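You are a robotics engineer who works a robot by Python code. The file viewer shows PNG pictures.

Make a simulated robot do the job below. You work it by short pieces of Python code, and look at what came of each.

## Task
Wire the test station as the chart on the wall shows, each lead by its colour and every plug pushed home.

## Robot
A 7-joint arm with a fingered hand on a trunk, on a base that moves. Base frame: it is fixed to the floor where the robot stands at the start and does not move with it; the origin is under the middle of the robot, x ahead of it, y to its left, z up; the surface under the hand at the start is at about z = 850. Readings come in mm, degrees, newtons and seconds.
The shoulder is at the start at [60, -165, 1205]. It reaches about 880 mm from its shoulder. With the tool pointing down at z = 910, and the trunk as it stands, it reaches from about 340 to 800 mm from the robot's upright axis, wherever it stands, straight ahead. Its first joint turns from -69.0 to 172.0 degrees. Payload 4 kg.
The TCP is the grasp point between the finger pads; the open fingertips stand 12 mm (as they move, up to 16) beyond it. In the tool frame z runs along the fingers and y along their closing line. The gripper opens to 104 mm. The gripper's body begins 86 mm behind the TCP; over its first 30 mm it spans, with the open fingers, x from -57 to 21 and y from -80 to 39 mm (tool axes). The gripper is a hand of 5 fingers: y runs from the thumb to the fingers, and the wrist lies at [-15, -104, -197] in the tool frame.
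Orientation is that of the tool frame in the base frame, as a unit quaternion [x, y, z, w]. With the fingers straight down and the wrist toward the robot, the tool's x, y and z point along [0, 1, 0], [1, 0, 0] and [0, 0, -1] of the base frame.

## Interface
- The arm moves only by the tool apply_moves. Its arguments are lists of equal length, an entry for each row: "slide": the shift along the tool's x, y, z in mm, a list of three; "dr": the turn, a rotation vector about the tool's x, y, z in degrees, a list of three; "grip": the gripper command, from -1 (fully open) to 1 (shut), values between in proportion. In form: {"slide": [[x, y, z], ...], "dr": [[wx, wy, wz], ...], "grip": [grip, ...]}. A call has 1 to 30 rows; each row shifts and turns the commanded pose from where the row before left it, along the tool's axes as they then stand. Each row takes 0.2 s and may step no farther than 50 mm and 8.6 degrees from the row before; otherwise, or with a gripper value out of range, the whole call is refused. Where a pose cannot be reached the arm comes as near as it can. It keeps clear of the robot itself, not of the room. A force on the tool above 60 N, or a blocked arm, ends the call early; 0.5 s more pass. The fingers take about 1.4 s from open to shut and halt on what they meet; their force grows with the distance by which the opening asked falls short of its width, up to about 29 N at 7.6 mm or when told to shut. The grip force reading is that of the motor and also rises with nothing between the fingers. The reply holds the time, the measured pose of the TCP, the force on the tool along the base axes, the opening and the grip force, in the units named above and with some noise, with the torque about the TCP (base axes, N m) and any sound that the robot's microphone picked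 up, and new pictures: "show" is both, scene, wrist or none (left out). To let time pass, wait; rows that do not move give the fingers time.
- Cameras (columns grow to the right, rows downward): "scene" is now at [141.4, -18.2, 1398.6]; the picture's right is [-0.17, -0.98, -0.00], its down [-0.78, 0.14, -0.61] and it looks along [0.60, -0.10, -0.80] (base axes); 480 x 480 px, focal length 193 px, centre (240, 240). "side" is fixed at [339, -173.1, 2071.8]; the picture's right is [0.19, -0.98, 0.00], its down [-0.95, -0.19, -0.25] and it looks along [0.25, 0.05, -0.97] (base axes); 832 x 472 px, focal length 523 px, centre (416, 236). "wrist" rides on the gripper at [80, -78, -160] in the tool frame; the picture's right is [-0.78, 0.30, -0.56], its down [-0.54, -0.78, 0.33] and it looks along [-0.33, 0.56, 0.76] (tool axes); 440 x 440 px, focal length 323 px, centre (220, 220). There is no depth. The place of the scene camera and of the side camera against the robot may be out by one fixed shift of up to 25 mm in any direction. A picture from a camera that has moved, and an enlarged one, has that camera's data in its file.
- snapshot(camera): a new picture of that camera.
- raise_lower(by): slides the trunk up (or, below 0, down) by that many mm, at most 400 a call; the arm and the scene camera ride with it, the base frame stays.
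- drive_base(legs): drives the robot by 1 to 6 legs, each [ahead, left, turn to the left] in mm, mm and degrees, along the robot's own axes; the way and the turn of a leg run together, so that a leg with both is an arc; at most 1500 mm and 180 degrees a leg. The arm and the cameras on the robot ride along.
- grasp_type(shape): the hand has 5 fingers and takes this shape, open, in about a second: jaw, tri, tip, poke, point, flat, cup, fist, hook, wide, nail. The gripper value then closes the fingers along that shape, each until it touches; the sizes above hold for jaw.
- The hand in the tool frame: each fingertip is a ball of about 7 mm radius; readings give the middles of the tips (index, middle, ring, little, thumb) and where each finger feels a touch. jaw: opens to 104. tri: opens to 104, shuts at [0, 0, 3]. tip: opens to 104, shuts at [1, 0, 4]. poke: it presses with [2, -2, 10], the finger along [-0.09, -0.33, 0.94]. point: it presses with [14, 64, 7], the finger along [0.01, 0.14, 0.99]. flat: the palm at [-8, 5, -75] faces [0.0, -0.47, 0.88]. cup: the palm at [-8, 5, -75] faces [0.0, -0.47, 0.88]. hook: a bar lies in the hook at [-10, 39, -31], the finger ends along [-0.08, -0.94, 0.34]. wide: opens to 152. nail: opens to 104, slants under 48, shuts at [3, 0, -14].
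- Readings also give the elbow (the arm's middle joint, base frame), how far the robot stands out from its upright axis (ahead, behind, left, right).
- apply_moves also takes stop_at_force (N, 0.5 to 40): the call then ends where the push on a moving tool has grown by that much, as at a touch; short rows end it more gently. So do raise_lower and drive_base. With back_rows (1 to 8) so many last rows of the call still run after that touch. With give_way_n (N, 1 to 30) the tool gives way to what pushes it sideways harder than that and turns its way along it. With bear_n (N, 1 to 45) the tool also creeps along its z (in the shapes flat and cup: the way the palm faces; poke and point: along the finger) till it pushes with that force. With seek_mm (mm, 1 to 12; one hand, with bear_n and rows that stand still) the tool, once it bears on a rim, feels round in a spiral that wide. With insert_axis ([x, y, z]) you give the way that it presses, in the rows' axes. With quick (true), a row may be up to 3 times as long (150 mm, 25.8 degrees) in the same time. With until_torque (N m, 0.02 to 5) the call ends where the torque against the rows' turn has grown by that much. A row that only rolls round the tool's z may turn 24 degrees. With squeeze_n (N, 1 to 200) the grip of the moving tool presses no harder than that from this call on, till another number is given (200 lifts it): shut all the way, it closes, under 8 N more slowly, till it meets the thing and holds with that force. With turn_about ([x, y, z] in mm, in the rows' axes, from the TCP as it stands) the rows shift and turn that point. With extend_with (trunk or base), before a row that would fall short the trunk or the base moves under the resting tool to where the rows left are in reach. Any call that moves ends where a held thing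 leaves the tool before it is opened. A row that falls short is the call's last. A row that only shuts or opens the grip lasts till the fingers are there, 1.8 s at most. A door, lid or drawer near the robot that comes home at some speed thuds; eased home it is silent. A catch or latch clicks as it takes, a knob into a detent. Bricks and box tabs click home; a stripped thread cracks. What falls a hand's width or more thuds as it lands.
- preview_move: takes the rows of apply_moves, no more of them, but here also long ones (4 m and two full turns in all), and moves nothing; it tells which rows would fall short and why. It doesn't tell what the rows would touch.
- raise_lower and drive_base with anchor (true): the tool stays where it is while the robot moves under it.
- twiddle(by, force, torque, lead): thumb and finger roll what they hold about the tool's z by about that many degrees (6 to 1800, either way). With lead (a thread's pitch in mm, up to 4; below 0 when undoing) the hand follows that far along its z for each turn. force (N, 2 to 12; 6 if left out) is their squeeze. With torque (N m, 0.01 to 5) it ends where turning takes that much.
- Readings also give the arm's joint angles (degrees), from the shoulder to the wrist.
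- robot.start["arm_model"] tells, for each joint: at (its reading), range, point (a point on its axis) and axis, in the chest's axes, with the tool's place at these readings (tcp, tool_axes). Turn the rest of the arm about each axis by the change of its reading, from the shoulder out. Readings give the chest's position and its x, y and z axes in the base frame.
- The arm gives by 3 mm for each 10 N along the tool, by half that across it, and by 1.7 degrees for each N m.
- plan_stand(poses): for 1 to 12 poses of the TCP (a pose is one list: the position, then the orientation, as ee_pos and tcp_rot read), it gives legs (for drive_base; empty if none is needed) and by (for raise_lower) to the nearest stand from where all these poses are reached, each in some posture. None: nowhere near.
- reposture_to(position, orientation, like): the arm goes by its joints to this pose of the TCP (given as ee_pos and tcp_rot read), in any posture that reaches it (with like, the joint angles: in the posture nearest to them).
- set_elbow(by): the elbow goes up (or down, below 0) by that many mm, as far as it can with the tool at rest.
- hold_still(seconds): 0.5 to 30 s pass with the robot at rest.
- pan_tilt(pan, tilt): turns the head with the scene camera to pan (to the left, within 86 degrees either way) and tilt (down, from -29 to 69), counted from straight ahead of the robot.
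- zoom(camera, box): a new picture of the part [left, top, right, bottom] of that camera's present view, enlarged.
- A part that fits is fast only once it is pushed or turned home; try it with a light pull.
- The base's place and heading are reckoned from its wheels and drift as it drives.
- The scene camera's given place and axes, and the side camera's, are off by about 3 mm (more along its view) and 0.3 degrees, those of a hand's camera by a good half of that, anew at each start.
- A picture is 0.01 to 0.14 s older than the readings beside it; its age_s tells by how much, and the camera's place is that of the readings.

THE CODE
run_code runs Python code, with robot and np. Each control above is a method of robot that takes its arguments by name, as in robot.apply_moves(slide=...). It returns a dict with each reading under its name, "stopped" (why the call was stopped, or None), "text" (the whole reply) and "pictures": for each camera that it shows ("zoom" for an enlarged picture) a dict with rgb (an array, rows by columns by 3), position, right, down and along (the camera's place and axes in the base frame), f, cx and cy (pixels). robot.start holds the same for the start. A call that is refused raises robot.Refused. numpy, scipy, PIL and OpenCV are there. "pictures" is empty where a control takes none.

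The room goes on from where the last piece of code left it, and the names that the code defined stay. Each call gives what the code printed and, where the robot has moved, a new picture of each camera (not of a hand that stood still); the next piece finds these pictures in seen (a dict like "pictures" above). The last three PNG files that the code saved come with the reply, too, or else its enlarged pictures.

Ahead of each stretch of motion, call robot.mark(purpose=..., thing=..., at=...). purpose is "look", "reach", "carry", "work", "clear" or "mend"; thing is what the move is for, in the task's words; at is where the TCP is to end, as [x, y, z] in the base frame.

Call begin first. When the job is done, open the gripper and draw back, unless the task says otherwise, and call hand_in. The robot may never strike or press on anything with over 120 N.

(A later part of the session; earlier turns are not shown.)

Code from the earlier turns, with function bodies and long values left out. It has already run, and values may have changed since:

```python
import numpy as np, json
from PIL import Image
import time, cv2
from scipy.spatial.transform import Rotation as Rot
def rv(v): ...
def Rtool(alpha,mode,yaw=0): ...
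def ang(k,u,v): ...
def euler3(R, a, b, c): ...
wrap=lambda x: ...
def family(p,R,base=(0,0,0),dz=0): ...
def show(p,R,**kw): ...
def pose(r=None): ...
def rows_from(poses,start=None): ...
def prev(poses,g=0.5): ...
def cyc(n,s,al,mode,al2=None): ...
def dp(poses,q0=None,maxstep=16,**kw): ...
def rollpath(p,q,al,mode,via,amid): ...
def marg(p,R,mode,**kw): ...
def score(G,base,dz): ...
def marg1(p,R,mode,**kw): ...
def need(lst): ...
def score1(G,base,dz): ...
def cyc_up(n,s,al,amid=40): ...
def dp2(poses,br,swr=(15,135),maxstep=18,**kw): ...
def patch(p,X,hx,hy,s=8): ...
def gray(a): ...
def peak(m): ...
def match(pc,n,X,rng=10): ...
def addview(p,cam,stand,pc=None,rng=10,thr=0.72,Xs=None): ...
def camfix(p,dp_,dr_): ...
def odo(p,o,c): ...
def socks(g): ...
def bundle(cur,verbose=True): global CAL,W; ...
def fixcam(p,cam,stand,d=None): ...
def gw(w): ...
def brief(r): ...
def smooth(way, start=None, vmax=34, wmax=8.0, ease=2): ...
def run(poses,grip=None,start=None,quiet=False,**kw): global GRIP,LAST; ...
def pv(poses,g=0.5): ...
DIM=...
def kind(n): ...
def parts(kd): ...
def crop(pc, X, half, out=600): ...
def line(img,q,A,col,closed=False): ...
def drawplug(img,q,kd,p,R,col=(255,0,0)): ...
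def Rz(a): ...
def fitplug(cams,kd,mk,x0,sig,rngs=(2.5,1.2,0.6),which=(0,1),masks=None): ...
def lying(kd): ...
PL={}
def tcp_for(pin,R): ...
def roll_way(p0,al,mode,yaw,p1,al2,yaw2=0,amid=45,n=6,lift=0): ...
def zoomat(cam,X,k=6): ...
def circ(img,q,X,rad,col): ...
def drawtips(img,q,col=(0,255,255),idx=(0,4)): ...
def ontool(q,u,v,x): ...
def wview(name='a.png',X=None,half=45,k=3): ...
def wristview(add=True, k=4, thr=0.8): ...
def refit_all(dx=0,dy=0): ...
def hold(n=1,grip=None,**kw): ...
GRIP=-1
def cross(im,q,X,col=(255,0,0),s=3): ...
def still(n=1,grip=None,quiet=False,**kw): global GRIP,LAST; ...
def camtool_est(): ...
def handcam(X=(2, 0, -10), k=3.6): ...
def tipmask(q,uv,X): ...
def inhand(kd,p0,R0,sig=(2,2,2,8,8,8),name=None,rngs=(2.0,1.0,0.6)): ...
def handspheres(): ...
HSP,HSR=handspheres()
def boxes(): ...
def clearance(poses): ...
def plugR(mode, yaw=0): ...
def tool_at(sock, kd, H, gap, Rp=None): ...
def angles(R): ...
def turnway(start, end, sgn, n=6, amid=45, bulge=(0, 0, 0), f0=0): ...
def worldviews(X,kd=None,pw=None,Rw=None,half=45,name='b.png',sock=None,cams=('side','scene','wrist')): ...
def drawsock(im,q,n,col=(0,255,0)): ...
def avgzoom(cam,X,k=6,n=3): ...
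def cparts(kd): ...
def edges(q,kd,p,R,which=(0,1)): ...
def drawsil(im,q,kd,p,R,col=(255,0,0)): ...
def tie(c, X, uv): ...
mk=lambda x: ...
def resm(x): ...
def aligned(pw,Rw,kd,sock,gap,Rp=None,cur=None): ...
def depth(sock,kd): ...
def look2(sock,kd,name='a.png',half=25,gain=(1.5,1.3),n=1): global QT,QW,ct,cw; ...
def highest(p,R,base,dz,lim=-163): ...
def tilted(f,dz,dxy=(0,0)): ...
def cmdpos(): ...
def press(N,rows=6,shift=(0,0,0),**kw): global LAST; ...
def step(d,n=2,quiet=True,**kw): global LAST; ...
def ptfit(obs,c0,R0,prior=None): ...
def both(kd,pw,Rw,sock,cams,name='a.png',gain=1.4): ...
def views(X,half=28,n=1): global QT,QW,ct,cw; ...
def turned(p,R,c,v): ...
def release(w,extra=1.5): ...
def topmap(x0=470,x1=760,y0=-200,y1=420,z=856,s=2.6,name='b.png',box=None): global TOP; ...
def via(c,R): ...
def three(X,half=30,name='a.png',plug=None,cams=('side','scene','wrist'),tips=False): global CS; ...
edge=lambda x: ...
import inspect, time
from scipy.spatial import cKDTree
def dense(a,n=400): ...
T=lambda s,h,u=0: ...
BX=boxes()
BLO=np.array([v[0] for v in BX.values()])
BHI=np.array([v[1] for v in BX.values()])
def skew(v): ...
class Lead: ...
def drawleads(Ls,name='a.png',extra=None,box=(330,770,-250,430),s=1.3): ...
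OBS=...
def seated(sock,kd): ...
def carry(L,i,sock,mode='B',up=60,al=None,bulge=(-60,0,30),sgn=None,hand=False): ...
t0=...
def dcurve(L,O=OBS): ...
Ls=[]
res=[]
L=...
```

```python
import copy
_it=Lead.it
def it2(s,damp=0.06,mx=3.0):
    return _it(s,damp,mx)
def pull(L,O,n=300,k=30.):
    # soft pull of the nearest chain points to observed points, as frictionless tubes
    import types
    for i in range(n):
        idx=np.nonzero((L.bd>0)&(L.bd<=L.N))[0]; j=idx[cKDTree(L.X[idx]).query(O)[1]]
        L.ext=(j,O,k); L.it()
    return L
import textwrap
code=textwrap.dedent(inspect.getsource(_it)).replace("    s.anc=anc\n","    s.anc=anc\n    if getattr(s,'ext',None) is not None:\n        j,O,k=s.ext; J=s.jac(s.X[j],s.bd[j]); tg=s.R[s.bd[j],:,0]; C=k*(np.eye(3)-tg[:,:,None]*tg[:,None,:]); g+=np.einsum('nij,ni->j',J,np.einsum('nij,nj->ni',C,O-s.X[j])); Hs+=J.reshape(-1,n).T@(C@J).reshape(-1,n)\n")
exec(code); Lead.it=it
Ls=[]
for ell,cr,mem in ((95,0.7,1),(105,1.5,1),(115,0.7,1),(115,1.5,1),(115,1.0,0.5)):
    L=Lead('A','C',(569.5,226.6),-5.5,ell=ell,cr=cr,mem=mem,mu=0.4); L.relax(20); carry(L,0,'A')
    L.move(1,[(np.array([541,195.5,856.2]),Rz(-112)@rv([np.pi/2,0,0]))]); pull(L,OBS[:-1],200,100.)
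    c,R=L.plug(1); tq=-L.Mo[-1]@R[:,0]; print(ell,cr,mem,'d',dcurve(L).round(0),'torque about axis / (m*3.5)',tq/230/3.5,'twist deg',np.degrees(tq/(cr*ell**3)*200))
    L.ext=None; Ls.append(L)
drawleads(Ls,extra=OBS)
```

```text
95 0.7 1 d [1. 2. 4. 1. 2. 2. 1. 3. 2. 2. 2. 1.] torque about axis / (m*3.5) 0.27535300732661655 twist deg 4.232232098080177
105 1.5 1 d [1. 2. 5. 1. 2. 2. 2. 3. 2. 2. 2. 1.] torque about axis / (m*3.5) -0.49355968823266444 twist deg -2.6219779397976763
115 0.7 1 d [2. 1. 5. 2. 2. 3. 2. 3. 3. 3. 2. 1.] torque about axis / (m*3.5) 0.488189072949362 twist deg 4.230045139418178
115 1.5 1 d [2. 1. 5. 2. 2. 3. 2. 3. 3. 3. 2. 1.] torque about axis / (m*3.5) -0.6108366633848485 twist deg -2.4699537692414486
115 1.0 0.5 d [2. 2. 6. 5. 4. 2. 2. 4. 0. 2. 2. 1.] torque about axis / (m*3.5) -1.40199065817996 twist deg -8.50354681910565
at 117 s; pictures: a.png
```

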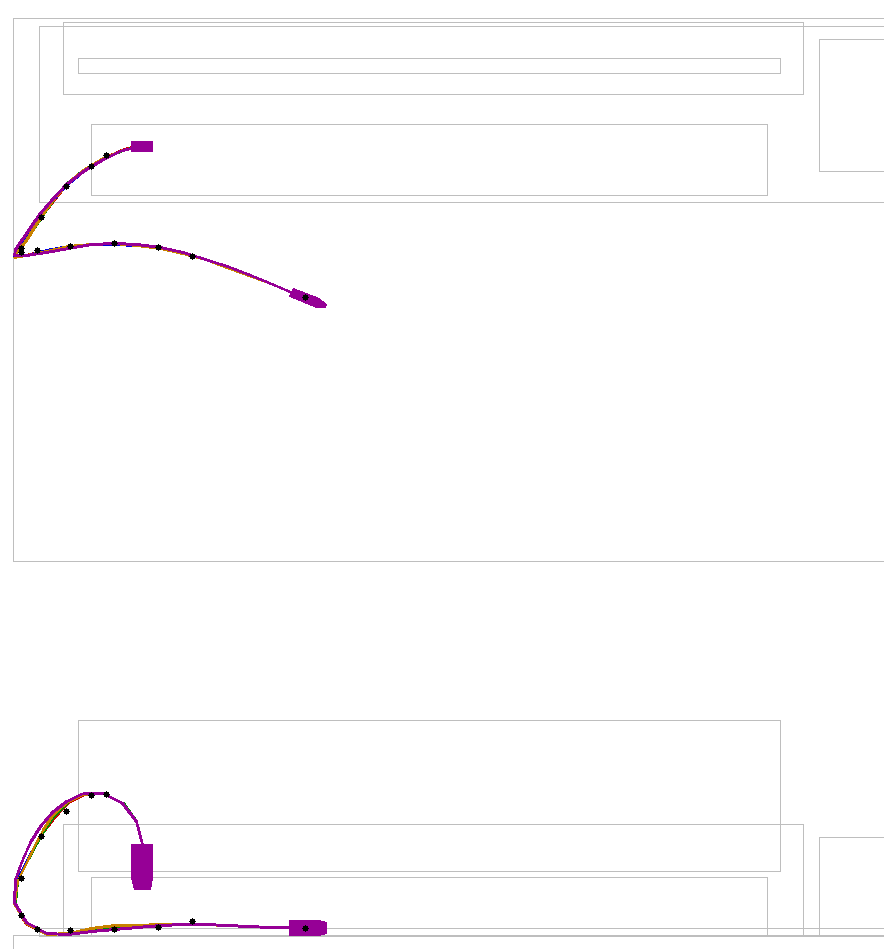

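```python
base=[copy.deepcopy(Ls[i]) for i in (0,1,2)]
def relay(L0,xx,yy,yaw,roll=90,h=12,up=50):
    L=copy.deepcopy(L0); c,R=L.plug(1); Rt=Rz(yaw)@rv([np.radians(roll),0,0])
    L.move(1,[(c+[-10,0,up],R),(np.array([xx,yy,850+up+6]),Rt),(np.array([xx,yy,850+h]),Rt)],res=3); L.relax(30)
    c,R=L.plug(1); tq=-L.Mo[-1]@R[:,0]/230/3.5; del L.hold[1]; L.relax(300); return L,tq
t0=time.time()
for xx,yy,yaw in ((480,180,-120),(430,200,-135),(420,130,-140),(400,250,-160),(380,180,-150),(470,100,-125),(500,60,-115),(440,280,-150),(380,300,-180)):
    print((xx,yy,yaw))
    for L0 in base:
        L,tq=relay(L0,xx,yy,yaw); print('    tq %.1f'%tq,L.tell(1))
print(time.time()-t0)
```

```text
(480, 180, -120)
    tq 1.5 c [481. 181. 856.] yaw -115 pitch 1 roll 96
    tq 1.6 c [501. 205. 856.] yaw -110 pitch 1 roll 93
    tq 1.2 c [489. 191. 856.] yaw -108 pitch 0 roll 92
(430, 200, -135)
    tq 1.2 c [432. 200. 856.] yaw -130 pitch 1 roll 93
    tq 0.6 c [461. 224. 856.] yaw -125 pitch 1 roll 93
    tq 0.7 c [456. 220. 856.] yaw -121 pitch 0 roll 91
(420, 130, -140)
    tq 0.8 c [430. 134. 856.] yaw -121 pitch 1 roll 90
    tq -1.8 c [488. 204. 856.] yaw -114 pitch 1 roll 93
    tq -0.5 c [472. 186. 856.] yaw -113 pitch 0 roll 91
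(400, 250, -160)
    tq 1.2 c [403. 248. 856.] yaw -144 pitch 1 roll 93
    tq 0.6 c [412. 252. 856.] yaw -144 pitch 1 roll 91
    tq 0.8 c [404. 251. 856.] yaw -142 pitch 0 roll 90
(380, 180, -150)
    tq 0.6 c [390. 182. 856.] yaw -135 pitch 1 roll 90
    tq -2.6 c [450. 229. 856.] yaw -129 pitch 1 roll 93
    tq -0.7 c [443. 223. 856.] yaw -125 pitch 0 roll 91
(470, 100, -125)
    tq 1.0 c [473. 101. 856.] yaw -112 pitch 1 roll 93
    tq -0.4 c [519. 184. 856.] yaw -102 pitch 2 roll 94
    tq 0.0 c [505. 159. 856.] yaw -101 pitch 0 roll 92
(500, 60, -115)
    tq 0.7 c [510.  76. 856.] yaw -100 pitch 1 roll 91
    tq -1.9 c [543. 171. 856.] yaw -93 pitch 2 roll 96
    tq -0.8 c [532. 139. 856.] yaw -92 pitch 0 roll 92
(440, 280, -150)
    tq 3.3 c [436. 284. 854.] yaw -165 pitch 1 roll 169
    tq 5.5 c [438. 278. 857.] yaw -163 pitch 1 roll 127
    tq 3.1 c [437. 258. 856.] yaw -149 pitch -0 roll 93
(380, 300, -180)
    tq 1.6 c [381. 298. 856.] yaw -166 pitch 1 roll 96
    tq 1.7 c [384. 298. 856.] yaw -167 pitch 1 roll 96
    tq 1.0 c [382. 298. 856.] yaw -167 pitch -0 roll 91
38.907020807266235
at 117 s; pictures: none, as the robot has not moved
```

```python
PAR=((95,0.7,1),(105,1.5,1),(115,0.7,1))
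JOB={'orange':('D','P4'),'green':('C','P1'),'blue':('H','P5'),'yellow':('E','P6'),'purple':('F','P3')}
def fresh(n,par,mu=0.4):
    a=PL[n+'A']; L=Lead('A','C',a[:2],a[2],ell=par[0],cr=par[1],mem=par[2],mu=mu); L.relax(20); return L
t0=time.time(); SIM={}
for n,(sa,sc) in JOB.items():
    for first,mode in ((1,'A'),(1,'B'),(0,'B')):
        for ip,par in enumerate(PAR[:3]):
            L=fresh(n,par); carry(L,first,(sa,sc)[first],mode); SIM[n,first,mode,ip]=L; print(n,'AC'[first],'first',mode,L.tell(1-first))
    if time.time()-t0>100: break
drawleads([SIM[k] for k in SIM if k[1]==1 and k[2]=='A' and k[3]==0],'a.png'); drawleads([SIM[k] for k in SIM if k[1]==1 and k[2]=='B' and k[3]==0],'b.png'); drawleads([SIM[k] for k in SIM if k[1]==0 and k[3]==0],'c.png')
```

```text
orange C first A c [574. 156. 854.] yaw 114 pitch -1 roll -2
orange C first A c [569. 148. 858.] yaw 118 pitch -3 roll -82
orange C first A c [576. 138. 861.] yaw 111 pitch -14 roll -88
orange C first B c [593. 154. 860.] yaw -110 pitch -23 roll -7
orange C first B c [589. 121. 860.] yaw 110 pitch -11 roll -81
orange C first B c [605. 146. 869.] yaw -126 pitch -46 roll -40
orange A first B c [553.  69. 856.] yaw -108 pitch 1 roll 92
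orange A first B c [553.  72. 856.] yaw -113 pitch 0 roll 93
orange A first B c [557.  74. 856.] yaw -108 pitch 0 roll 91
green C first A c [604.  62. 858.] yaw -98 pitch -1 roll -92
green C first A c [609.  81. 858.] yaw -95 pitch -7 roll -156
green C first A c [613.  84. 861.] yaw -92 pitch -14 roll -104
green C first B c [611. 103. 858.] yaw -90 pitch -3 roll 11
green C first B c [615. 121. 863.] yaw -90 pitch -3 roll -89
green C first B c [608. 166. 860.] yaw -79 pitch -13 roll -150
green A first B c [552.   1. 856.] yaw -88 pitch 2 roll 97
green A first B c [562.  55. 856.] yaw -89 pitch 2 roll 97
green A first B c [553.  50. 856.] yaw -88 pitch 0 roll 94
blue C first A c [586. 196. 854.] yaw 101 pitch -1 roll -2
blue C first A c [605. 122. 857.] yaw 95 pitch -2 roll -25
blue C first A c [591. 113. 861.] yaw 97 pitch -14 roll -87
blue C first B c [594. 268. 857.] yaw 106 pitch -12 roll -3
blue C first B c [590. 260. 861.] yaw 109 pitch -15 roll -93
blue C first B c [598. 258. 864.] yaw 107 pitch -22 roll -94
blue A first B c [585. 221. 856.] yaw 99 pitch 0 roll 91
blue A first B c [601. 176. 857.] yaw 81 pitch 1 roll 122
blue A first B c [611. 177. 856.] yaw 82 pitch 0 roll 94
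yellow C first A c [571. -50. 854.] yaw 115 pitch -1 roll -3
yellow C first A c [566. -52. 860.] yaw 125 pitch -9 roll -83
yellow C first A c [572. -59. 861.] yaw 117 pitch -14 roll -88
yellow C first B c [580. -68. 856.] yaw -111 pitch -9 roll -3
yellow C first B c [594. -68. 861.] yaw -112 pitch -15 roll -91
yellow C first B c [598. -73. 865.] yaw -116 pitch -29 roll -48
yellow A first B c [ 531. -125.  856.] yaw -95 pitch 2 roll 97
yellow A first B c [546. -68. 856.] yaw -94 pitch 2 roll 95
yellow A first B c [537. -75. 856.] yaw -93 pitch 0 roll 93
purple C first A c [ 591. -142.  858.] yaw -105 pitch -2 roll -93
purple C first A c [ 601. -133.  855.] yaw -101 pitch -8 roll -178
purple C first A c [ 608. -123.  858.] yaw -99 pitch -14 roll -177
purple C first B c [610. -84. 857.] yaw -90 pitch -2 roll 13
purple C first B c [588. -97. 859.] yaw -98 pitch -5 roll -119
purple C first B c [614. -42. 866.] yaw -87 pitch -12 roll -92
purple A first B c [ 522. -203.  856.] yaw -97 pitch 2 roll 95
purple A first B c [ 543. -131.  856.] yaw -95 pitch 2 roll 95
purple A first B c [ 530. -144.  856.] yaw -94 pitch 0 roll 93
at 117 s; pictures: a.png, b.png, c.png
```

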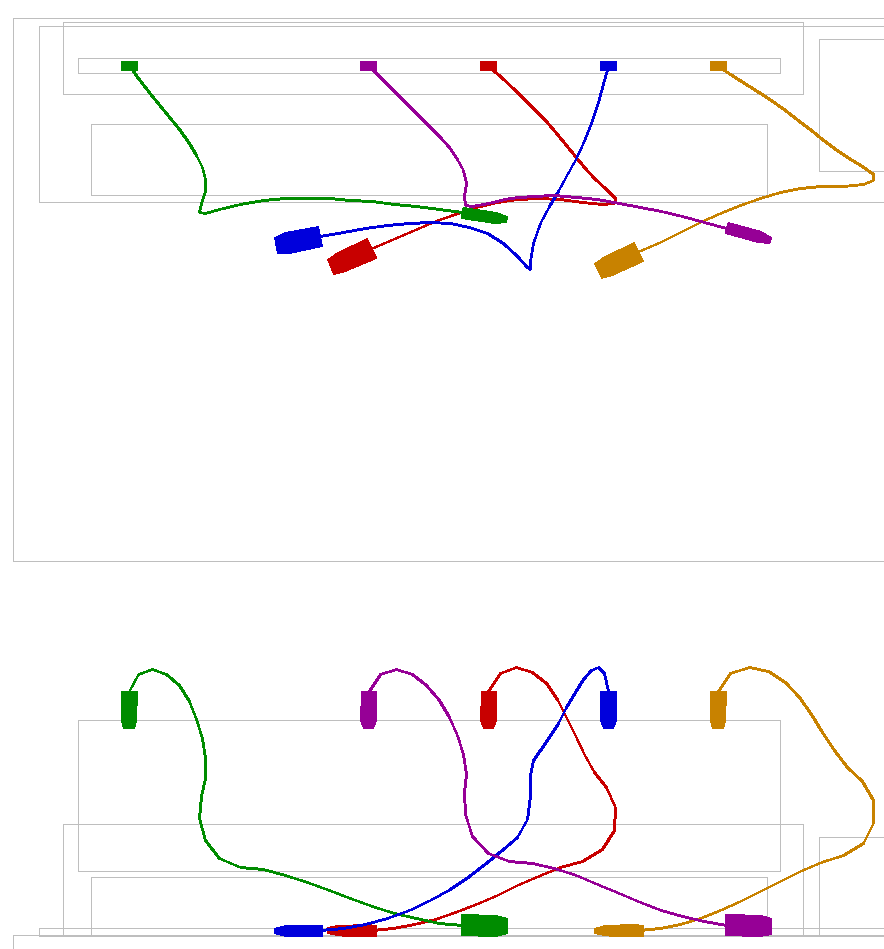

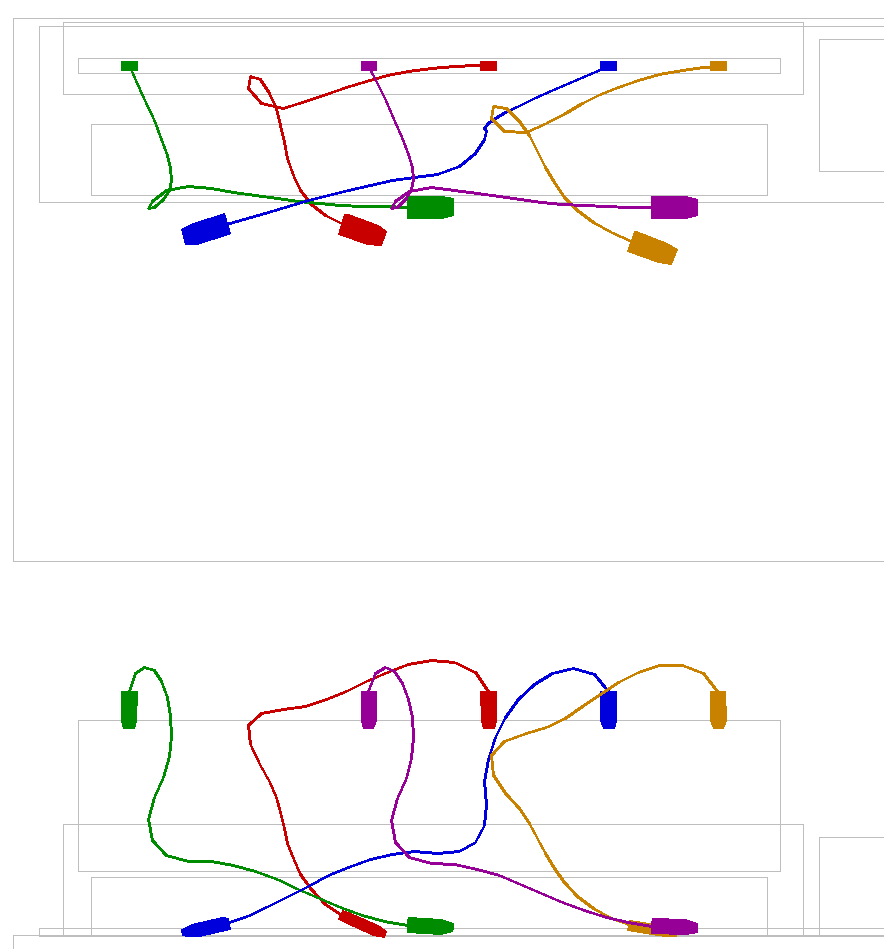

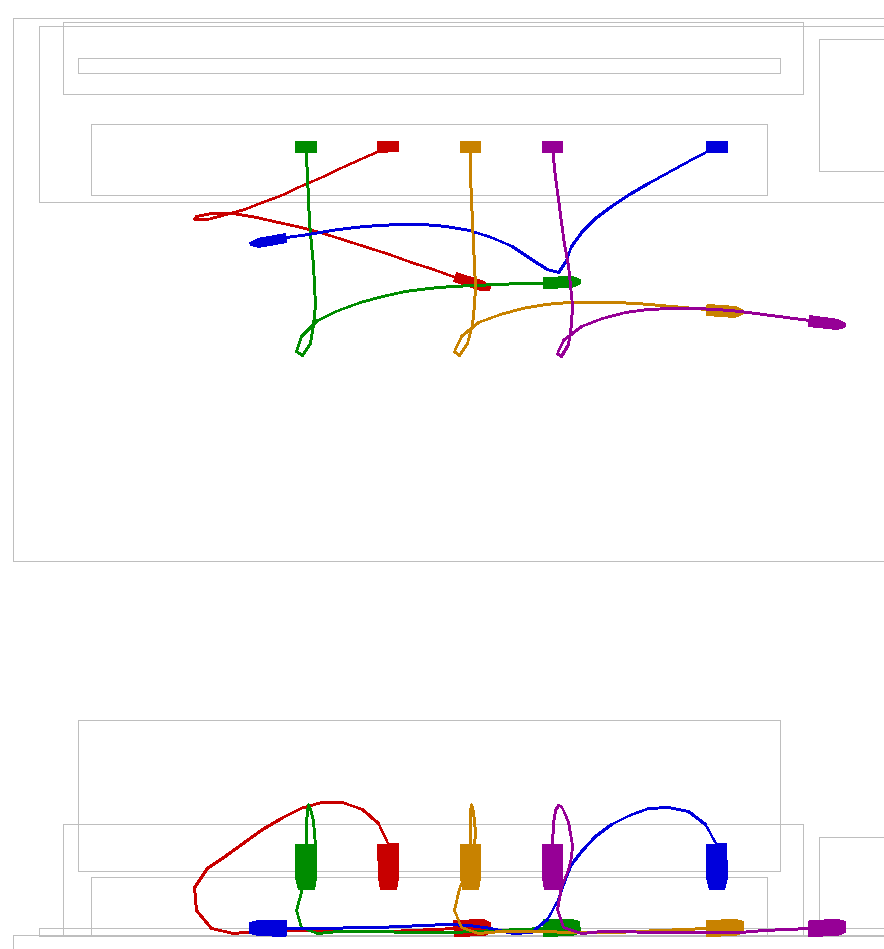

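```python
import os; print(os.cpu_count())
rng=np.random.default_rng(1)
def drop(L0,tgt,Rt,up=70):
    L=copy.deepcopy(L0); c,R=L.plug(1); r_=Rot.from_matrix(Rt@R.T).as_rotvec()
    mid=(c+tgt)/2; mid[2]=max(tgt[2],c[2])+up*0.6; mid[0]=min(mid[0],600)
    L.move(1,[(c+[-5,0,up],R),(mid,rv(r_*0.5)@R),(tgt+[0,0,15],Rt),(tgt,Rt)],res=4); L.relax(40); L.held=L.P.copy(); del L.hold[1]; L.relax(400,0.03); return L
def Rplug(yaw,pitch,roll): return Rz(yaw)@rv([0,-np.radians(pitch),0])@rv([np.radians(roll),0,0])
OUT=[]; t0=time.time()
while time.time()-t0<110:
    t=np.array([rng.uniform(520,690),rng.uniform(120,385),0]); t[2]=(895 if t[0]>605 else 850)+rng.uniform(20,110)
    a=(rng.uniform(-170,40),rng.uniform(-90,30),rng.uniform(20,200))
    L=drop(base[2 if len(OUT)%2 else 0],t,Rplug(*a)); c,R=L.plug(1); OUT.append((t,a,L,len(OUT)%2))
    if abs(R[2,1])<0.8 or c[2]>875: print(len(OUT)-1,t.round(),np.round(a),'->',L.tell(1),'width tilt %.0f'%np.degrees(np.arcsin(abs(R[2,1]))))
print(len(OUT))
```

```text
2
0 [607. 372. 928.] [ 29. -53.  96.] -> c [671. 318. 898.] yaw -16 pitch -2 roll 178 width tilt 2
1 [661. 228. 964.] [-164.    0.  117.] -> c [668. 253. 904.] yaw -108 pitch -20 roll 78 width tilt 67
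2 [576. 329. 897.] [-75. -74.  93.] -> c [604. 225. 854.] yaw -93 pitch 1 roll 177 width tilt 3
4 [683. 312. 964.] [-112.  -71.  195.] -> c [700. 298. 945.] yaw -49 pitch 28 roll 163 width tilt 15
6 [527. 260. 911.] [-157.  -13.  173.] -> c [527. 230. 854.] yaw -124 pitch 1 roll 178 width tilt 2
7 [621. 189. 991.] [-63. -29. 156.] -> c [619. 211. 898.] yaw -71 pitch 14 roll 140 width tilt 38
8 [545. 337. 931.] [ -5. -67. 164.] -> c [525. 230. 854.] yaw -126 pitch 1 roll 178 width tilt 2
12 [672. 232. 968.] [-165.   -9.  185.] -> c [698. 205. 934.] yaw -50 pitch 24 roll 178 width tilt 2
13 [661. 355. 974.] [-118.    2.   58.] -> c [699. 340. 933.] yaw -26 pitch 42 roll 106 width tilt 45
14 [661. 137. 989.] [-135.  -45.   77.] -> c [661. 152. 898.] yaw -54 pitch -0 roll 178 width tilt 2
15 [638. 167. 951.] [-169.  -59.   96.] -> c [650. 182. 907.] yaw -121 pitch -36 roll 40 width tilt 32
16 [538. 288. 904.] [-18. -12.  98.] -> c [523. 212. 855.] yaw -108 pitch 1 roll 168 width tilt 12
17 [667. 288. 988.] [-98. -25.  55.] -> c [684. 282. 893.] yaw -45 pitch -10 roll 112 width tilt 66
18 [689. 184. 938.] [-155.  -59.  157.] -> c [683. 184. 894.] yaw -46 pitch -9 roll 146 width tilt 33
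19 [639. 154. 949.] [-82. -10. 102.] -> c [638. 171. 902.] yaw -58 pitch 7 roll 117 width tilt 63
20 [620. 343. 980.] [-93. -36.  86.] -> c [686. 286. 888.] yaw -60 pitch -18 roll 134 width tilt 43
22 [685. 325. 986.] [-11. -18. 185.] -> c [691. 323. 934.] yaw -21 pitch 33 roll 162 width tilt 15
23 [637. 253. 922.] [-67. -64.  44.] -> c [633. 262. 901.] yaw -61 pitch 0 roll 93 width tilt 87
24 [606. 328. 942.] [ -9. -27.  47.] -> c [637. 249. 903.] yaw -58 pitch 11 roll 140 width tilt 39
25 [684. 226. 942.] [  8. -75. 152.] -> c [668. 245. 901.] yaw -46 pitch 3 roll 108 width tilt 72
27 [626. 304. 962.] [-105.  -43.  189.] -> c [666. 280. 901.] yaw -49 pitch 1 roll 96 width tilt 84
28 [554. 382. 938.] [-94. -13.  89.] -> c [589. 224. 854.] yaw -99 pitch 1 roll 177 width tilt 3
30 [647. 237. 934.] [ 20. -88.  75.] -> c [643. 230. 902.] yaw -56 pitch 6 roll 138 width tilt 41
31 [690. 189. 991.] [-43.   7. 133.] -> c [682. 205. 895.] yaw -40 pitch -4 roll 135 width tilt 45
32 [582. 322. 872.] [-76. -45. 106.] -> c [610. 234. 858.] yaw -96 pitch -11 roll 163 width tilt 17
34 [666. 314. 969.] [-110.    4.   65.] -> c [690. 289. 871.] yaw -75 pitch -33 roll 116 width tilt 49
35 [533. 375. 919.] [ -7. -26. 130.] -> c [444. 268. 856.] yaw -155 pitch -0 roll 148 width tilt 32
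39 [682. 331. 975.] [ 7. 23. 24.] -> c [695. 324. 935.] yaw -29 pitch 34 roll 102 width tilt 54
42 [593. 302. 884.] [-89. -88.  35.] -> c [609. 230. 854.] yaw -92 pitch 1 roll 176 width tilt 4
44 [660. 136. 923.] [32.  0. 81.] -> c [650. 109. 899.] yaw -53 pitch 1 roll 166 width tilt 14
46 [678. 285. 926.] [-146.  -34.   37.] -> c [691. 270. 866.] yaw -87 pitch -25 roll 125 width tilt 48
47 [627. 283. 918.] [ -0.   4. 185.] -> c [644. 269. 901.] yaw -56 pitch 2 roll 95 width tilt 85
48 [634. 304. 930.] [-165.  -82.  194.] -> c [655. 249. 900.] yaw -113 pitch 1 roll 152 width tilt 28
49 [630. 371. 946.] [-11. -82.  50.] -> c [633. 372. 861.] yaw 38 pitch -2 roll 158 width tilt 22
50 [567. 266. 920.] [-65. -39. 124.] -> c [570. 225. 854.] yaw -107 pitch 1 roll 177 width tilt 3
51 [684. 241. 990.] [-158.  -44.  121.] -> c [707. 243. 944.] yaw -89 pitch -12 roll 88 width tilt 78
52 [625. 186. 951.] [ 29. -12. 125.] -> c [627. 170. 901.] yaw -69 pitch 13 roll 166 width tilt 14
56 [647. 154. 988.] [  5. -69. 133.] -> c [643. 156. 899.] yaw -61 pitch 1 roll 171 width tilt 9
58 [556. 326. 895.] [ 22. -28.  75.] -> c [578. 213. 855.] yaw -89 pitch 1 roll 165 width tilt 15
60 [662. 134. 989.] [  1.  21. 140.] -> c [666. 129. 898.] yaw -54 pitch -3 roll 172 width tilt 8
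63 [638. 341. 947.] [ 28.   7. 196.] -> c [657. 362. 894.] yaw 24 pitch -9 roll 150 width tilt 30
66 [658. 244. 940.] [-110.   24.  193.] -> c [667. 234. 898.] yaw -68 pitch -7 roll 164 width tilt 16
67 [630. 194. 979.] [-124.  -51.  118.] -> c [650. 238. 909.] yaw -130 pitch -43 roll 43 width tilt 30
68 [588. 213. 958.] [-134.  -16.   27.] -> c [593. 198. 854.] yaw -88 pitch 1 roll 177 width tilt 3
70 [636. 237. 952.] [-21. -53. 112.] -> c [640. 229. 902.] yaw -60 pitch 7 roll 118 width tilt 62
72 [600. 332. 928.] [-52.  14.  56.] -> c [626. 292. 900.] yaw -115 pitch -3 roll 105 width tilt 75
74 [642. 267. 953.] [23. 13. 60.] -> c [657. 232. 900.] yaw -43 pitch 2 roll 156 width tilt 24
76 [614. 365. 915.] [-136.   -4.   91.] -> c [687. 327. 861.] yaw -69 pitch 1 roll 157 width tilt 23
77 [569. 375. 894.] [-20.  26. 157.] -> c [505. 230. 855.] yaw -131 pitch -0 roll 156 width tilt 24
78 [641. 312. 987.] [-113.  -15.  165.] -> c [686. 277. 887.] yaw -62 pitch -20 roll 130 width tilt 46
79 [671. 360. 996.] [-149.  -45.  102.] -> c [698. 319. 935.] yaw -32 pitch 34 roll 103 width tilt 54
80 [672. 231. 939.] [-166.  -55.  161.] -> c [687. 216. 879.] yaw -64 pitch -29 roll 140 width tilt 34
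83 [655. 299. 953.] [-165.  -70.  155.] -> c [672. 292. 899.] yaw -43 pitch -5 roll 98 width tilt 81
86 [671. 314. 952.] [-68. -33. 177.] -> c [687. 296. 889.] yaw -61 pitch -15 roll 132 width tilt 46
88 [590. 302. 900.] [-43.  -3.  44.] -> c [609. 233. 854.] yaw -92 pitch 1 roll 176 width tilt 4
89 [575. 370. 957.] [ 38. -85. 169.] -> c [655. 400. 858.] yaw 24 pitch -13 roll 151 width tilt 28
90 [679. 359. 979.] [-28.  -4. 123.] -> c [697. 355. 931.] yaw -17 pitch 51 roll 121 width tilt 33
91 [654. 253. 935.] [-150.   19.  156.] -> c [674. 235. 900.] yaw -74 pitch -6 roll 134 width tilt 46
92 [550. 338. 897.] [-37. -47.  59.] -> c [555. 226. 854.] yaw -114 pitch 1 roll 177 width tilt 3
96 [643. 248. 986.] [-94. -25.  86.] -> c [657. 238. 901.] yaw -64 pitch 0 roll 99 width tilt 81
97 [667. 362. 972.] [ 36.  -2. 169.] -> c [672. 361. 895.] yaw 10 pitch -6 roll 140 width tilt 40
98 [ 672.  192. 1004.] [-88. -30.  52.] -> c [663. 205. 898.] yaw -48 pitch -3 roll 171 width tilt 8
99 [660. 209. 977.] [-124.  -48.   89.] -> c [675. 251. 910.] yaw -115 pitch -48 roll 65 width tilt 38
102
at 117 s; pictures: none, as the robot has not moved
```

```python
drawleads([OUT[i][2] for i in (6,8,50,92,77,35,2,16)],'a.png',box=(380,770,50,430),s=1.8)
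for i,(t,a,L,k) in enumerate(OUT):
    if k==1 and L.plug(1)[0][2]<870: print(i,t.round(),np.round(a),L.tell(1))
```

```text
3 [555. 190. 938.] [-111.  -32.  197.] c [569. 206. 856.] yaw -85 pitch 0 roll 93
5 [608. 151. 971.] [ -7. -16. 185.] c [609. 175. 858.] yaw -70 pitch 5 roll 119
9 [553. 142. 947.] [ 11.  15. 105.] c [560. 153. 856.] yaw -84 pitch 0 roll 93
11 [557. 289. 942.] [ 32. -72. 107.] c [593. 233. 856.] yaw -77 pitch -1 roll 93
21 [539. 174. 896.] [-104.  -52.  124.] c [547. 188. 856.] yaw -90 pitch 0 roll 93
29 [585. 254. 872.] [-66.  27.  71.] c [589. 243. 856.] yaw -79 pitch -0 roll 91
33 [542. 179. 921.] [-89.   5. 129.] c [552. 194. 856.] yaw -90 pitch 0 roll 93
35 [533. 375. 919.] [ -7. -26. 130.] c [444. 268. 856.] yaw -155 pitch -0 roll 148
37 [546. 255. 883.] [-19. -57.  44.] c [555. 229. 856.] yaw -90 pitch -1 roll 91
41 [569. 146. 937.] [-33. -17.  26.] c [568. 169. 856.] yaw -81 pitch 0 roll 94
43 [557. 230. 912.] [ 16. -52.  24.] c [555. 241. 858.] yaw -90 pitch -9 roll 90
45 [542. 222. 901.] [ 14. -40.  35.] c [544. 228. 856.] yaw -94 pitch -2 roll 91
49 [630. 371. 946.] [-11. -82.  50.] c [633. 372. 861.] yaw 38 pitch -2 roll 158
53 [531. 134. 889.] [-141.   28.   20.] c [544. 157. 856.] yaw -89 pitch 0 roll 93
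55 [566. 273. 942.] [-114.  -56.  168.] c [584. 237. 856.] yaw -81 pitch -2 roll 92
57 [553. 185. 914.] [-60. -33. 117.] c [559. 203. 856.] yaw -88 pitch 0 roll 93
59 [550. 249. 904.] [-39. -30.  27.] c [560. 220. 856.] yaw -89 pitch -1 roll 92
61 [547. 237. 910.] [-37. -44. 142.] c [554. 227. 856.] yaw -92 pitch -1 roll 92
65 [601. 289. 905.] [ 37. -41.  74.] c [605. 291. 860.] yaw -65 pitch -20 roll 93
69 [536. 176. 959.] [-17.  14.  29.] c [543. 186. 856.] yaw -91 pitch 0 roll 93
71 [564. 224. 918.] [-137.  -57.   96.] c [574. 245. 857.] yaw -83 pitch -9 roll 91
73 [538. 224. 882.] [-53. -21.  44.] c [541. 220. 856.] yaw -95 pitch -1 roll 92
75 [548. 363. 884.] [-11. -52.  85.] c [580. 222. 856.] yaw -92 pitch 0 roll 96
77 [569. 375. 894.] [-20.  26. 157.] c [505. 230. 855.] yaw -131 pitch -0 roll 156
81 [523. 164. 898.] [-58. -46. 179.] c [532. 178. 856.] yaw -94 pitch 0 roll 93
85 [583. 207. 935.] [-103.   -7.  117.] c [592. 224. 856.] yaw -79 pitch -0 roll 93
87 [543. 232. 918.] [-78. -18. 110.] c [555. 228. 856.] yaw -92 pitch -1 roll 92
89 [575. 370. 957.] [ 38. -85. 169.] c [655. 400. 858.] yaw 24 pitch -13 roll 151
93 [550. 139. 877.] [-155.  -79.  170.] c [560. 155. 856.] yaw -84 pitch 0 roll 93
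95 [594. 351. 905.] [-64.  22.  62.] c [610. 291. 858.] yaw -66 pitch 5 roll 115
101 [579. 142. 928.] [-93. -23. 183.] c [590. 165. 856.] yaw -74 pitch 0 roll 95
at 117 s; pictures: a.png
```

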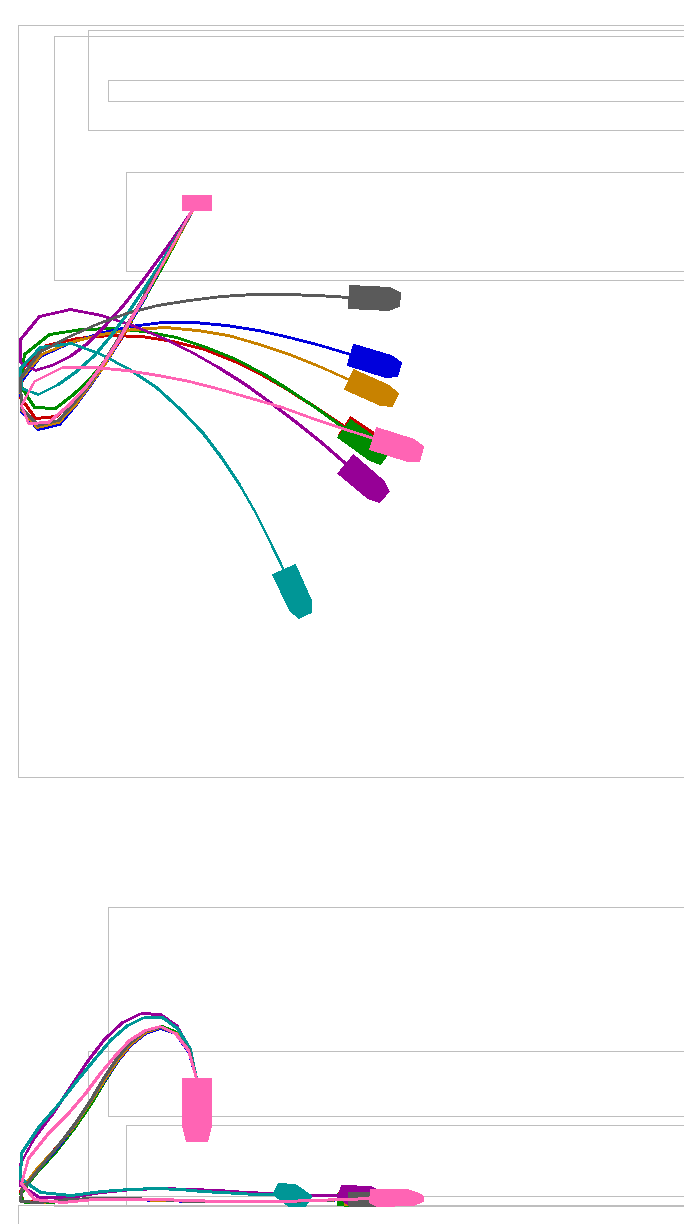

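```python
x=np.array([540.6,195.6,-112.8,0]); c=np.array([x[0],x[1],857.8])
Rt=Rtool(78,'TD',-112)
p,R=pose()
uu=np.array([np.cos(np.radians(x[2])),np.sin(np.radians(x[2])),0])
g0=via(c-uu*1+[0,0,12],Rt); print(g0[0],p)
robot.mark(purpose='mend',thing='white lead, small plug',at=via(c,Rt)[0].tolist())
P=smooth([(p+[3,-1,3],R),g0],vmax=7,wmax=3,ease=1)
g=np.interp(np.arange(1,len(P)+1),[0,len(P)-1],[GRIP,gw(22)])
print(len(P),pv(P),clearance(P[-1:]))
run(P,grip=g); still(1)
three(np.array([541,195,860]),half=30,name='a.png',tips=True)
```

```text
[539.42 191.84 856.74] [512.7 197.4 863.6]
6 every row is in reach {'table': (11.6, 0, [3, 13, -13])}
t 118.4 p [539.6, 191.2, 856.2] F [0.6, -0.7, -0.5] T [0.0, 0.03, 0.02] w 27.1 ff 0.0 q [111, 26, -122, 94, -106, 87, -75] el [373, -31, 1173]
   > joints allow a turn about the tool's z of: [90.0, -80.0]
   tips [1.8, 19.4, -13.8] [0.7, -22.7, -14.7]
   err [ 0.18 -0.64 -0.54] [-0.01  0.32  0.08]
t 119.1 p [539.5, 191.2, 856.2] F [0.4, -0.2, -0.1] T [-0.01, 0.02, 0.0] w 22.6 ff 0.0 q [111, 26, -122, 94, -106, 87, -75] el [373, -31, 1173]
   > mean force: [-0.07, -0.17, -0.26]
   > joints allow a turn about the tool's z of: [90.0, -80.0]
   tips [2.6, 17.5, -14.1] [2.8, -18.6, -15.9]
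at 119 s; pictures: scene, wrist, side, a.png
```

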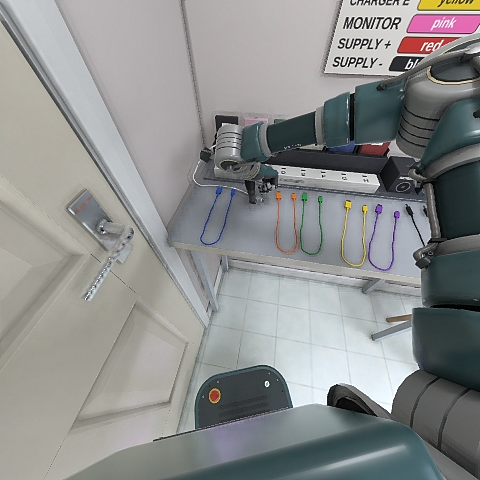

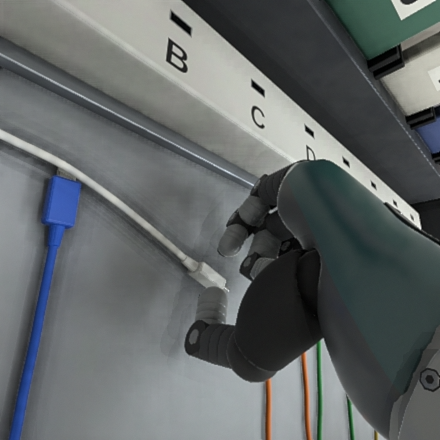

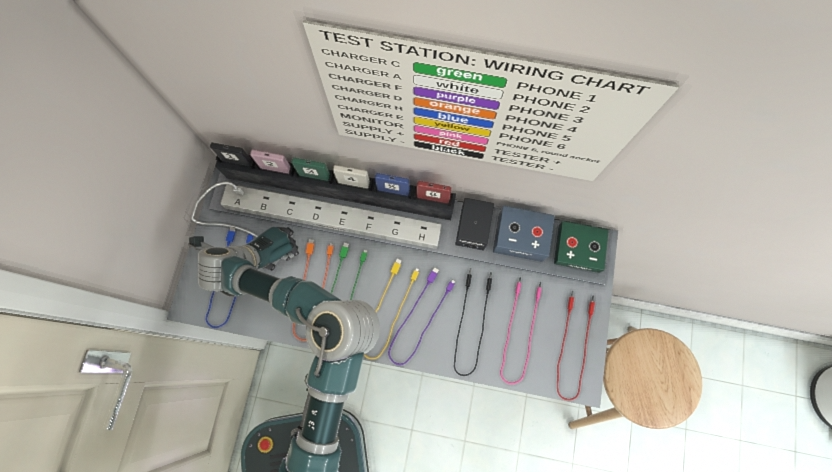

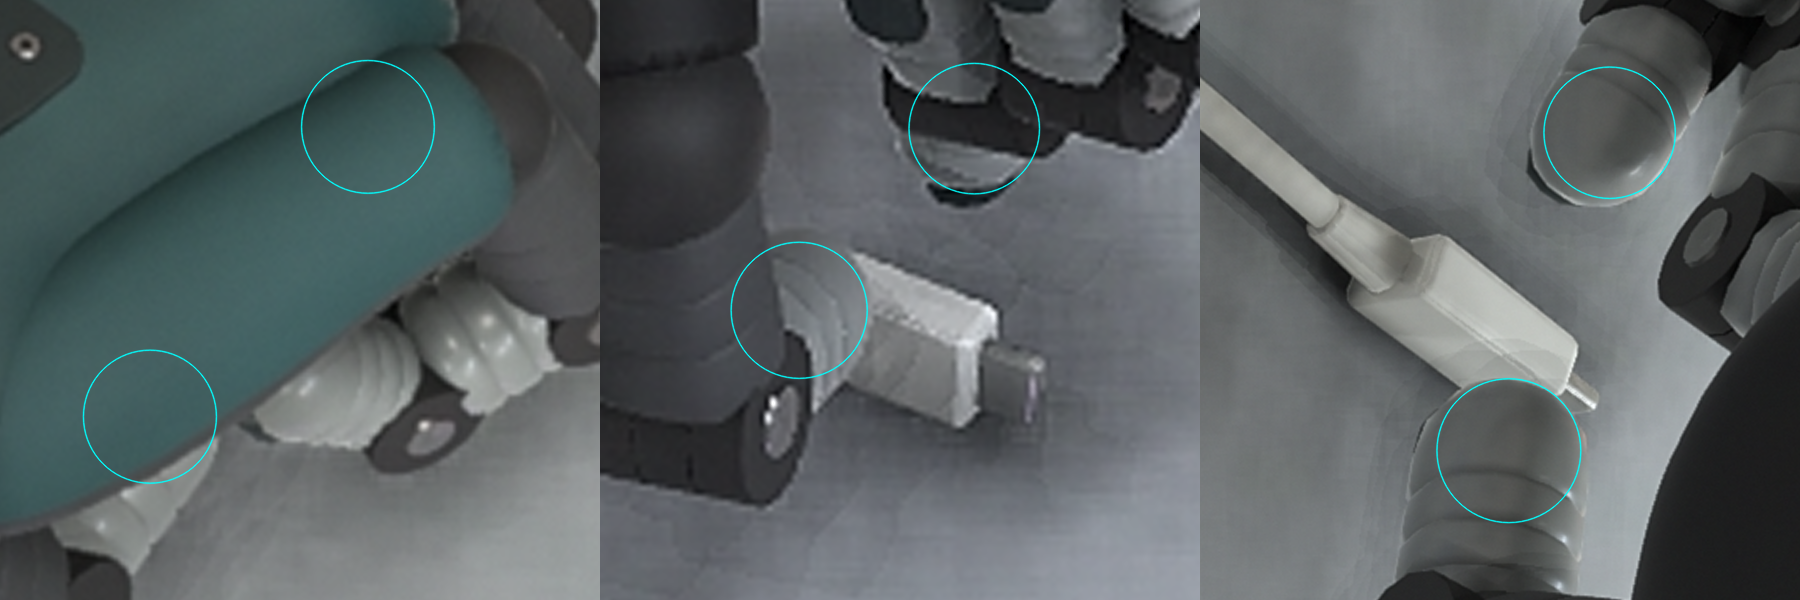

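```python
Rp0=Rz(-112.8)@rv([np.pi/2,0,0]); c0=np.array([540.6,195.6,856.2]); Rt=Rtool(78,'TD',-112); pt=via(c0+[0,0,1.2]-uu,Rt)[0]
HF=(Rt.T@(c0-pt),Rt.T@Rp0)
def toolof(c,Rp,H_=None):
    H_=H_ or HF; R=Rp@H_[1].T; return c-R@H_[0],R
def minclear(p,R):
    C=HSP@R.T+p; d=np.linalg.norm(np.maximum(0,np.maximum(BLO[None]-C[:,None],C[:,None]-BHI[None])),axis=2)-HSR[:,None]; return d.min()
# one more, softer, parameter set
L=Lead('A','C',(569.5,226.6),-5.5,ell=85,cr=1.2,mu=0.6); L.relax(20); carry(L,0,'A'); L.move(1,[(c0,Rp0)]); pull(L,OBS[:-1],200,100.); L.ext=None; base=base[:3]+[L]
def man(L0,ways):
    L=copy.deepcopy(L0); L.move(1,ways,res=4); L.relax(25); L.held=L.P.copy(); del L.hold[1]; L.relax(250,0.04); return L
def tilt(L,i=1): return np.degrees(np.arcsin(abs(L.plug(i)[1][2,1])))
def sample():
    while True:
        a=(np.array([rng.uniform(440,590),rng.uniform(220,350),rng.uniform(875,960)]),Rplug(rng.uniform(-150,-40),rng.uniform(-50,20),rng.uniform(80,170)))
        b=(np.array([rng.uniform(450,570),rng.uniform(200,300),rng.uniform(858,885)]),Rplug(rng.uniform(-150,-60),rng.uniform(-20,5),rng.uniform(90,130)))
        if minclear(*toolof(*a))>8 and minclear(*toolof(*b))>1: return [(c0+[-3,10,35],Rp0),a,b]
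MAN=[]; t0=time.time()
while time.time()-t0<170:
    w=sample(); r_=[]
    for L0 in (base[0],base[3],base[1],base[2]):
        L=man(L0,w); r_.append(L)
        if tilt(L)>40 and len(r_)<=2: break
    MAN.append((w,r_))
    if len(r_)>2: print(len(MAN)-1,[round(tilt(L)) for L in r_],w[1][0].round(),w[2][0].round(),r_[0].tell(1))
print(len(MAN))
```

```text
0 [2, 2, 23, 35] [560. 336. 958.] [502. 281. 864.] c [500. 245. 854.] yaw -140 pitch 1 roll 178
1 [1, 2, 27, 20] [460. 283. 905.] [502. 289. 881.] c [496. 252. 854.] yaw -146 pitch 1 roll 179
2 [11, 1, 85, 88] [470. 304. 898.] [503. 205. 865.] c [498. 208. 854.] yaw -119 pitch 1 roll 169
3 [3, 2, 40, 86] [442. 303. 895.] [568. 252. 883.] c [559. 209. 854.] yaw -97 pitch 1 roll 177
4 [3, 2, 27, 86] [495. 237. 914.] [569. 289. 885.] c [566. 210. 854.] yaw -96 pitch 1 roll 177
5 [2, 2, 33, 28] [495. 287. 941.] [479. 264. 872.] c [472. 256. 854.] yaw -149 pitch 1 roll 178
7 [2, 5, 41, 46] [518. 244. 895.] [547. 265. 874.] c [542. 223. 854.] yaw -119 pitch 1 roll 178
8 [4, 2, 70, 28] [456. 241. 934.] [545. 296. 883.] c [537. 213. 854.] yaw -105 pitch 1 roll 176
9 [32, 2, 82, 87] [540. 240. 939.] [530. 206. 872.] c [523. 205. 856.] yaw -106 pitch 1 roll 148
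10 [3, 2, 39, 48] [444. 238. 900.] [488. 246. 868.] c [478. 241. 854.] yaw -135 pitch 1 roll 177
13 [2, 2, 41, 49] [453. 280. 922.] [537. 230. 871.] c [530. 223. 854.] yaw -120 pitch 1 roll 178
14 [3, 1, 55, 83] [520. 332. 881.] [552. 207. 878.] c [551. 204. 854.] yaw -103 pitch 1 roll 177
15 [2, 1, 23, 43] [534. 296. 959.] [486. 254. 870.] c [485. 248. 854.] yaw -141 pitch 1 roll 178
16 [3, 2, 43, 50] [504. 250. 876.] [495. 227. 876.] c [492. 227. 854.] yaw -127 pitch 1 roll 177
17 [2, 2, 27, 38] [586. 307. 908.] [455. 267. 876.] c [447. 263. 854.] yaw -147 pitch 1 roll 178
18 [38, 2, 84, 79] [467. 226. 928.] [533. 213. 872.] c [528. 211. 856.] yaw -106 pitch 1 roll 142
19 [6, 2, 77, 86] [530. 231. 932.] [548. 204. 873.] c [546. 202. 854.] yaw -102 pitch 1 roll 174
21 [1, 1, 13, 34] [563. 318. 955.] [492. 254. 883.] c [490. 248. 854.] yaw -140 pitch 1 roll 179
22 [26, 3, 89, 72] [461. 224. 958.] [562. 254. 885.] c [567. 226. 856.] yaw -106 pitch 1 roll 154
23 [22, 2, 85, 87] [533. 286. 913.] [534. 202. 878.] c [529. 202. 855.] yaw -104 pitch 1 roll 158
24 [2, 2, 34, 40] [564. 281. 938.] [478. 244. 871.] c [475. 245. 854.] yaw -140 pitch 1 roll 178
25 [3, 2, 31, 45] [540. 262. 950.] [469. 255. 870.] c [466. 257. 854.] yaw -150 pitch 1 roll 177
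26 [5, 2, 65, 76] [542. 224. 951.] [552. 227. 866.] c [545. 222. 854.] yaw -111 pitch 1 roll 175
27 [2, 2, 43, 51] [534. 222. 906.] [545. 215. 863.] c [535. 215. 854.] yaw -109 pitch 1 roll 178
28 [20, 2, 52, 73] [508. 317. 916.] [453. 249. 884.] c [439. 242. 855.] yaw -136 pitch 1 roll 160
30 [3, 2, 45, 59] [468. 306. 949.] [518. 218. 879.] c [509. 215. 854.] yaw -114 pitch 1 roll 177
31 [4, 2, 36, 49] [503. 260. 931.] [455. 263. 884.] c [437. 255. 854.] yaw -141 pitch 1 roll 176
32 [2, 3, 36, 35] [489. 243. 876.] [530. 298. 872.] c [523. 232. 854.] yaw -129 pitch 1 roll 178
33 [2, 3, 41, 58] [475. 223. 879.] [560. 280. 880.] c [562. 224. 854.] yaw -115 pitch 1 roll 178
35 [3, 2, 33, 36] [561. 313. 935.] [454. 256. 869.] c [450. 260. 854.] yaw -148 pitch 1 roll 177
37 [23, 3, 65, 49] [479. 241. 957.] [472. 282. 880.] c [442. 249. 855.] yaw -139 pitch 1 roll 157
39 [1, 2, 18, 16] [478. 327. 892.] [523. 272. 883.] c [517. 239. 854.] yaw -136 pitch 0 roll 179
41 [2, 2, 42, 39] [534. 285. 893.] [555. 230. 867.] c [549. 222. 854.] yaw -113 pitch 1 roll 178
42 [3, 2, 41, 45] [521. 259. 886.] [514. 239. 879.] c [510. 233. 854.] yaw -132 pitch 1 roll 177
43 [3, 2, 47, 54] [512. 263. 925.] [519. 213. 868.] c [512. 215. 854.] yaw -114 pitch 1 roll 177
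44 [1, 1, 5, 9] [501. 324. 918.] [458. 298. 877.] c [441. 279. 854.] yaw -155 pitch 1 roll 179
45 [2, 2, 29, 46] [497. 242. 904.] [480. 268. 875.] c [472. 256. 854.] yaw -149 pitch 1 roll 178
46 [15, 5, 87, 88] [455. 223. 954.] [556. 244. 859.] c [564. 227. 855.] yaw -108 pitch 1 roll 165
47 [1, 1, 6, 25] [461. 330. 902.] [528. 250. 877.] c [523. 237. 854.] yaw -133 pitch 0 roll 179
48 [1, 1, 19, 18] [466. 320. 911.] [521. 223. 869.] c [515. 224. 854.] yaw -119 pitch 1 roll 179
49 [3, 2, 45, 52] [486. 243. 949.] [552. 214. 872.] c [543. 210. 854.] yaw -103 pitch 1 roll 177
50
at 119 s; pictures: none, as the robot has not moved
```

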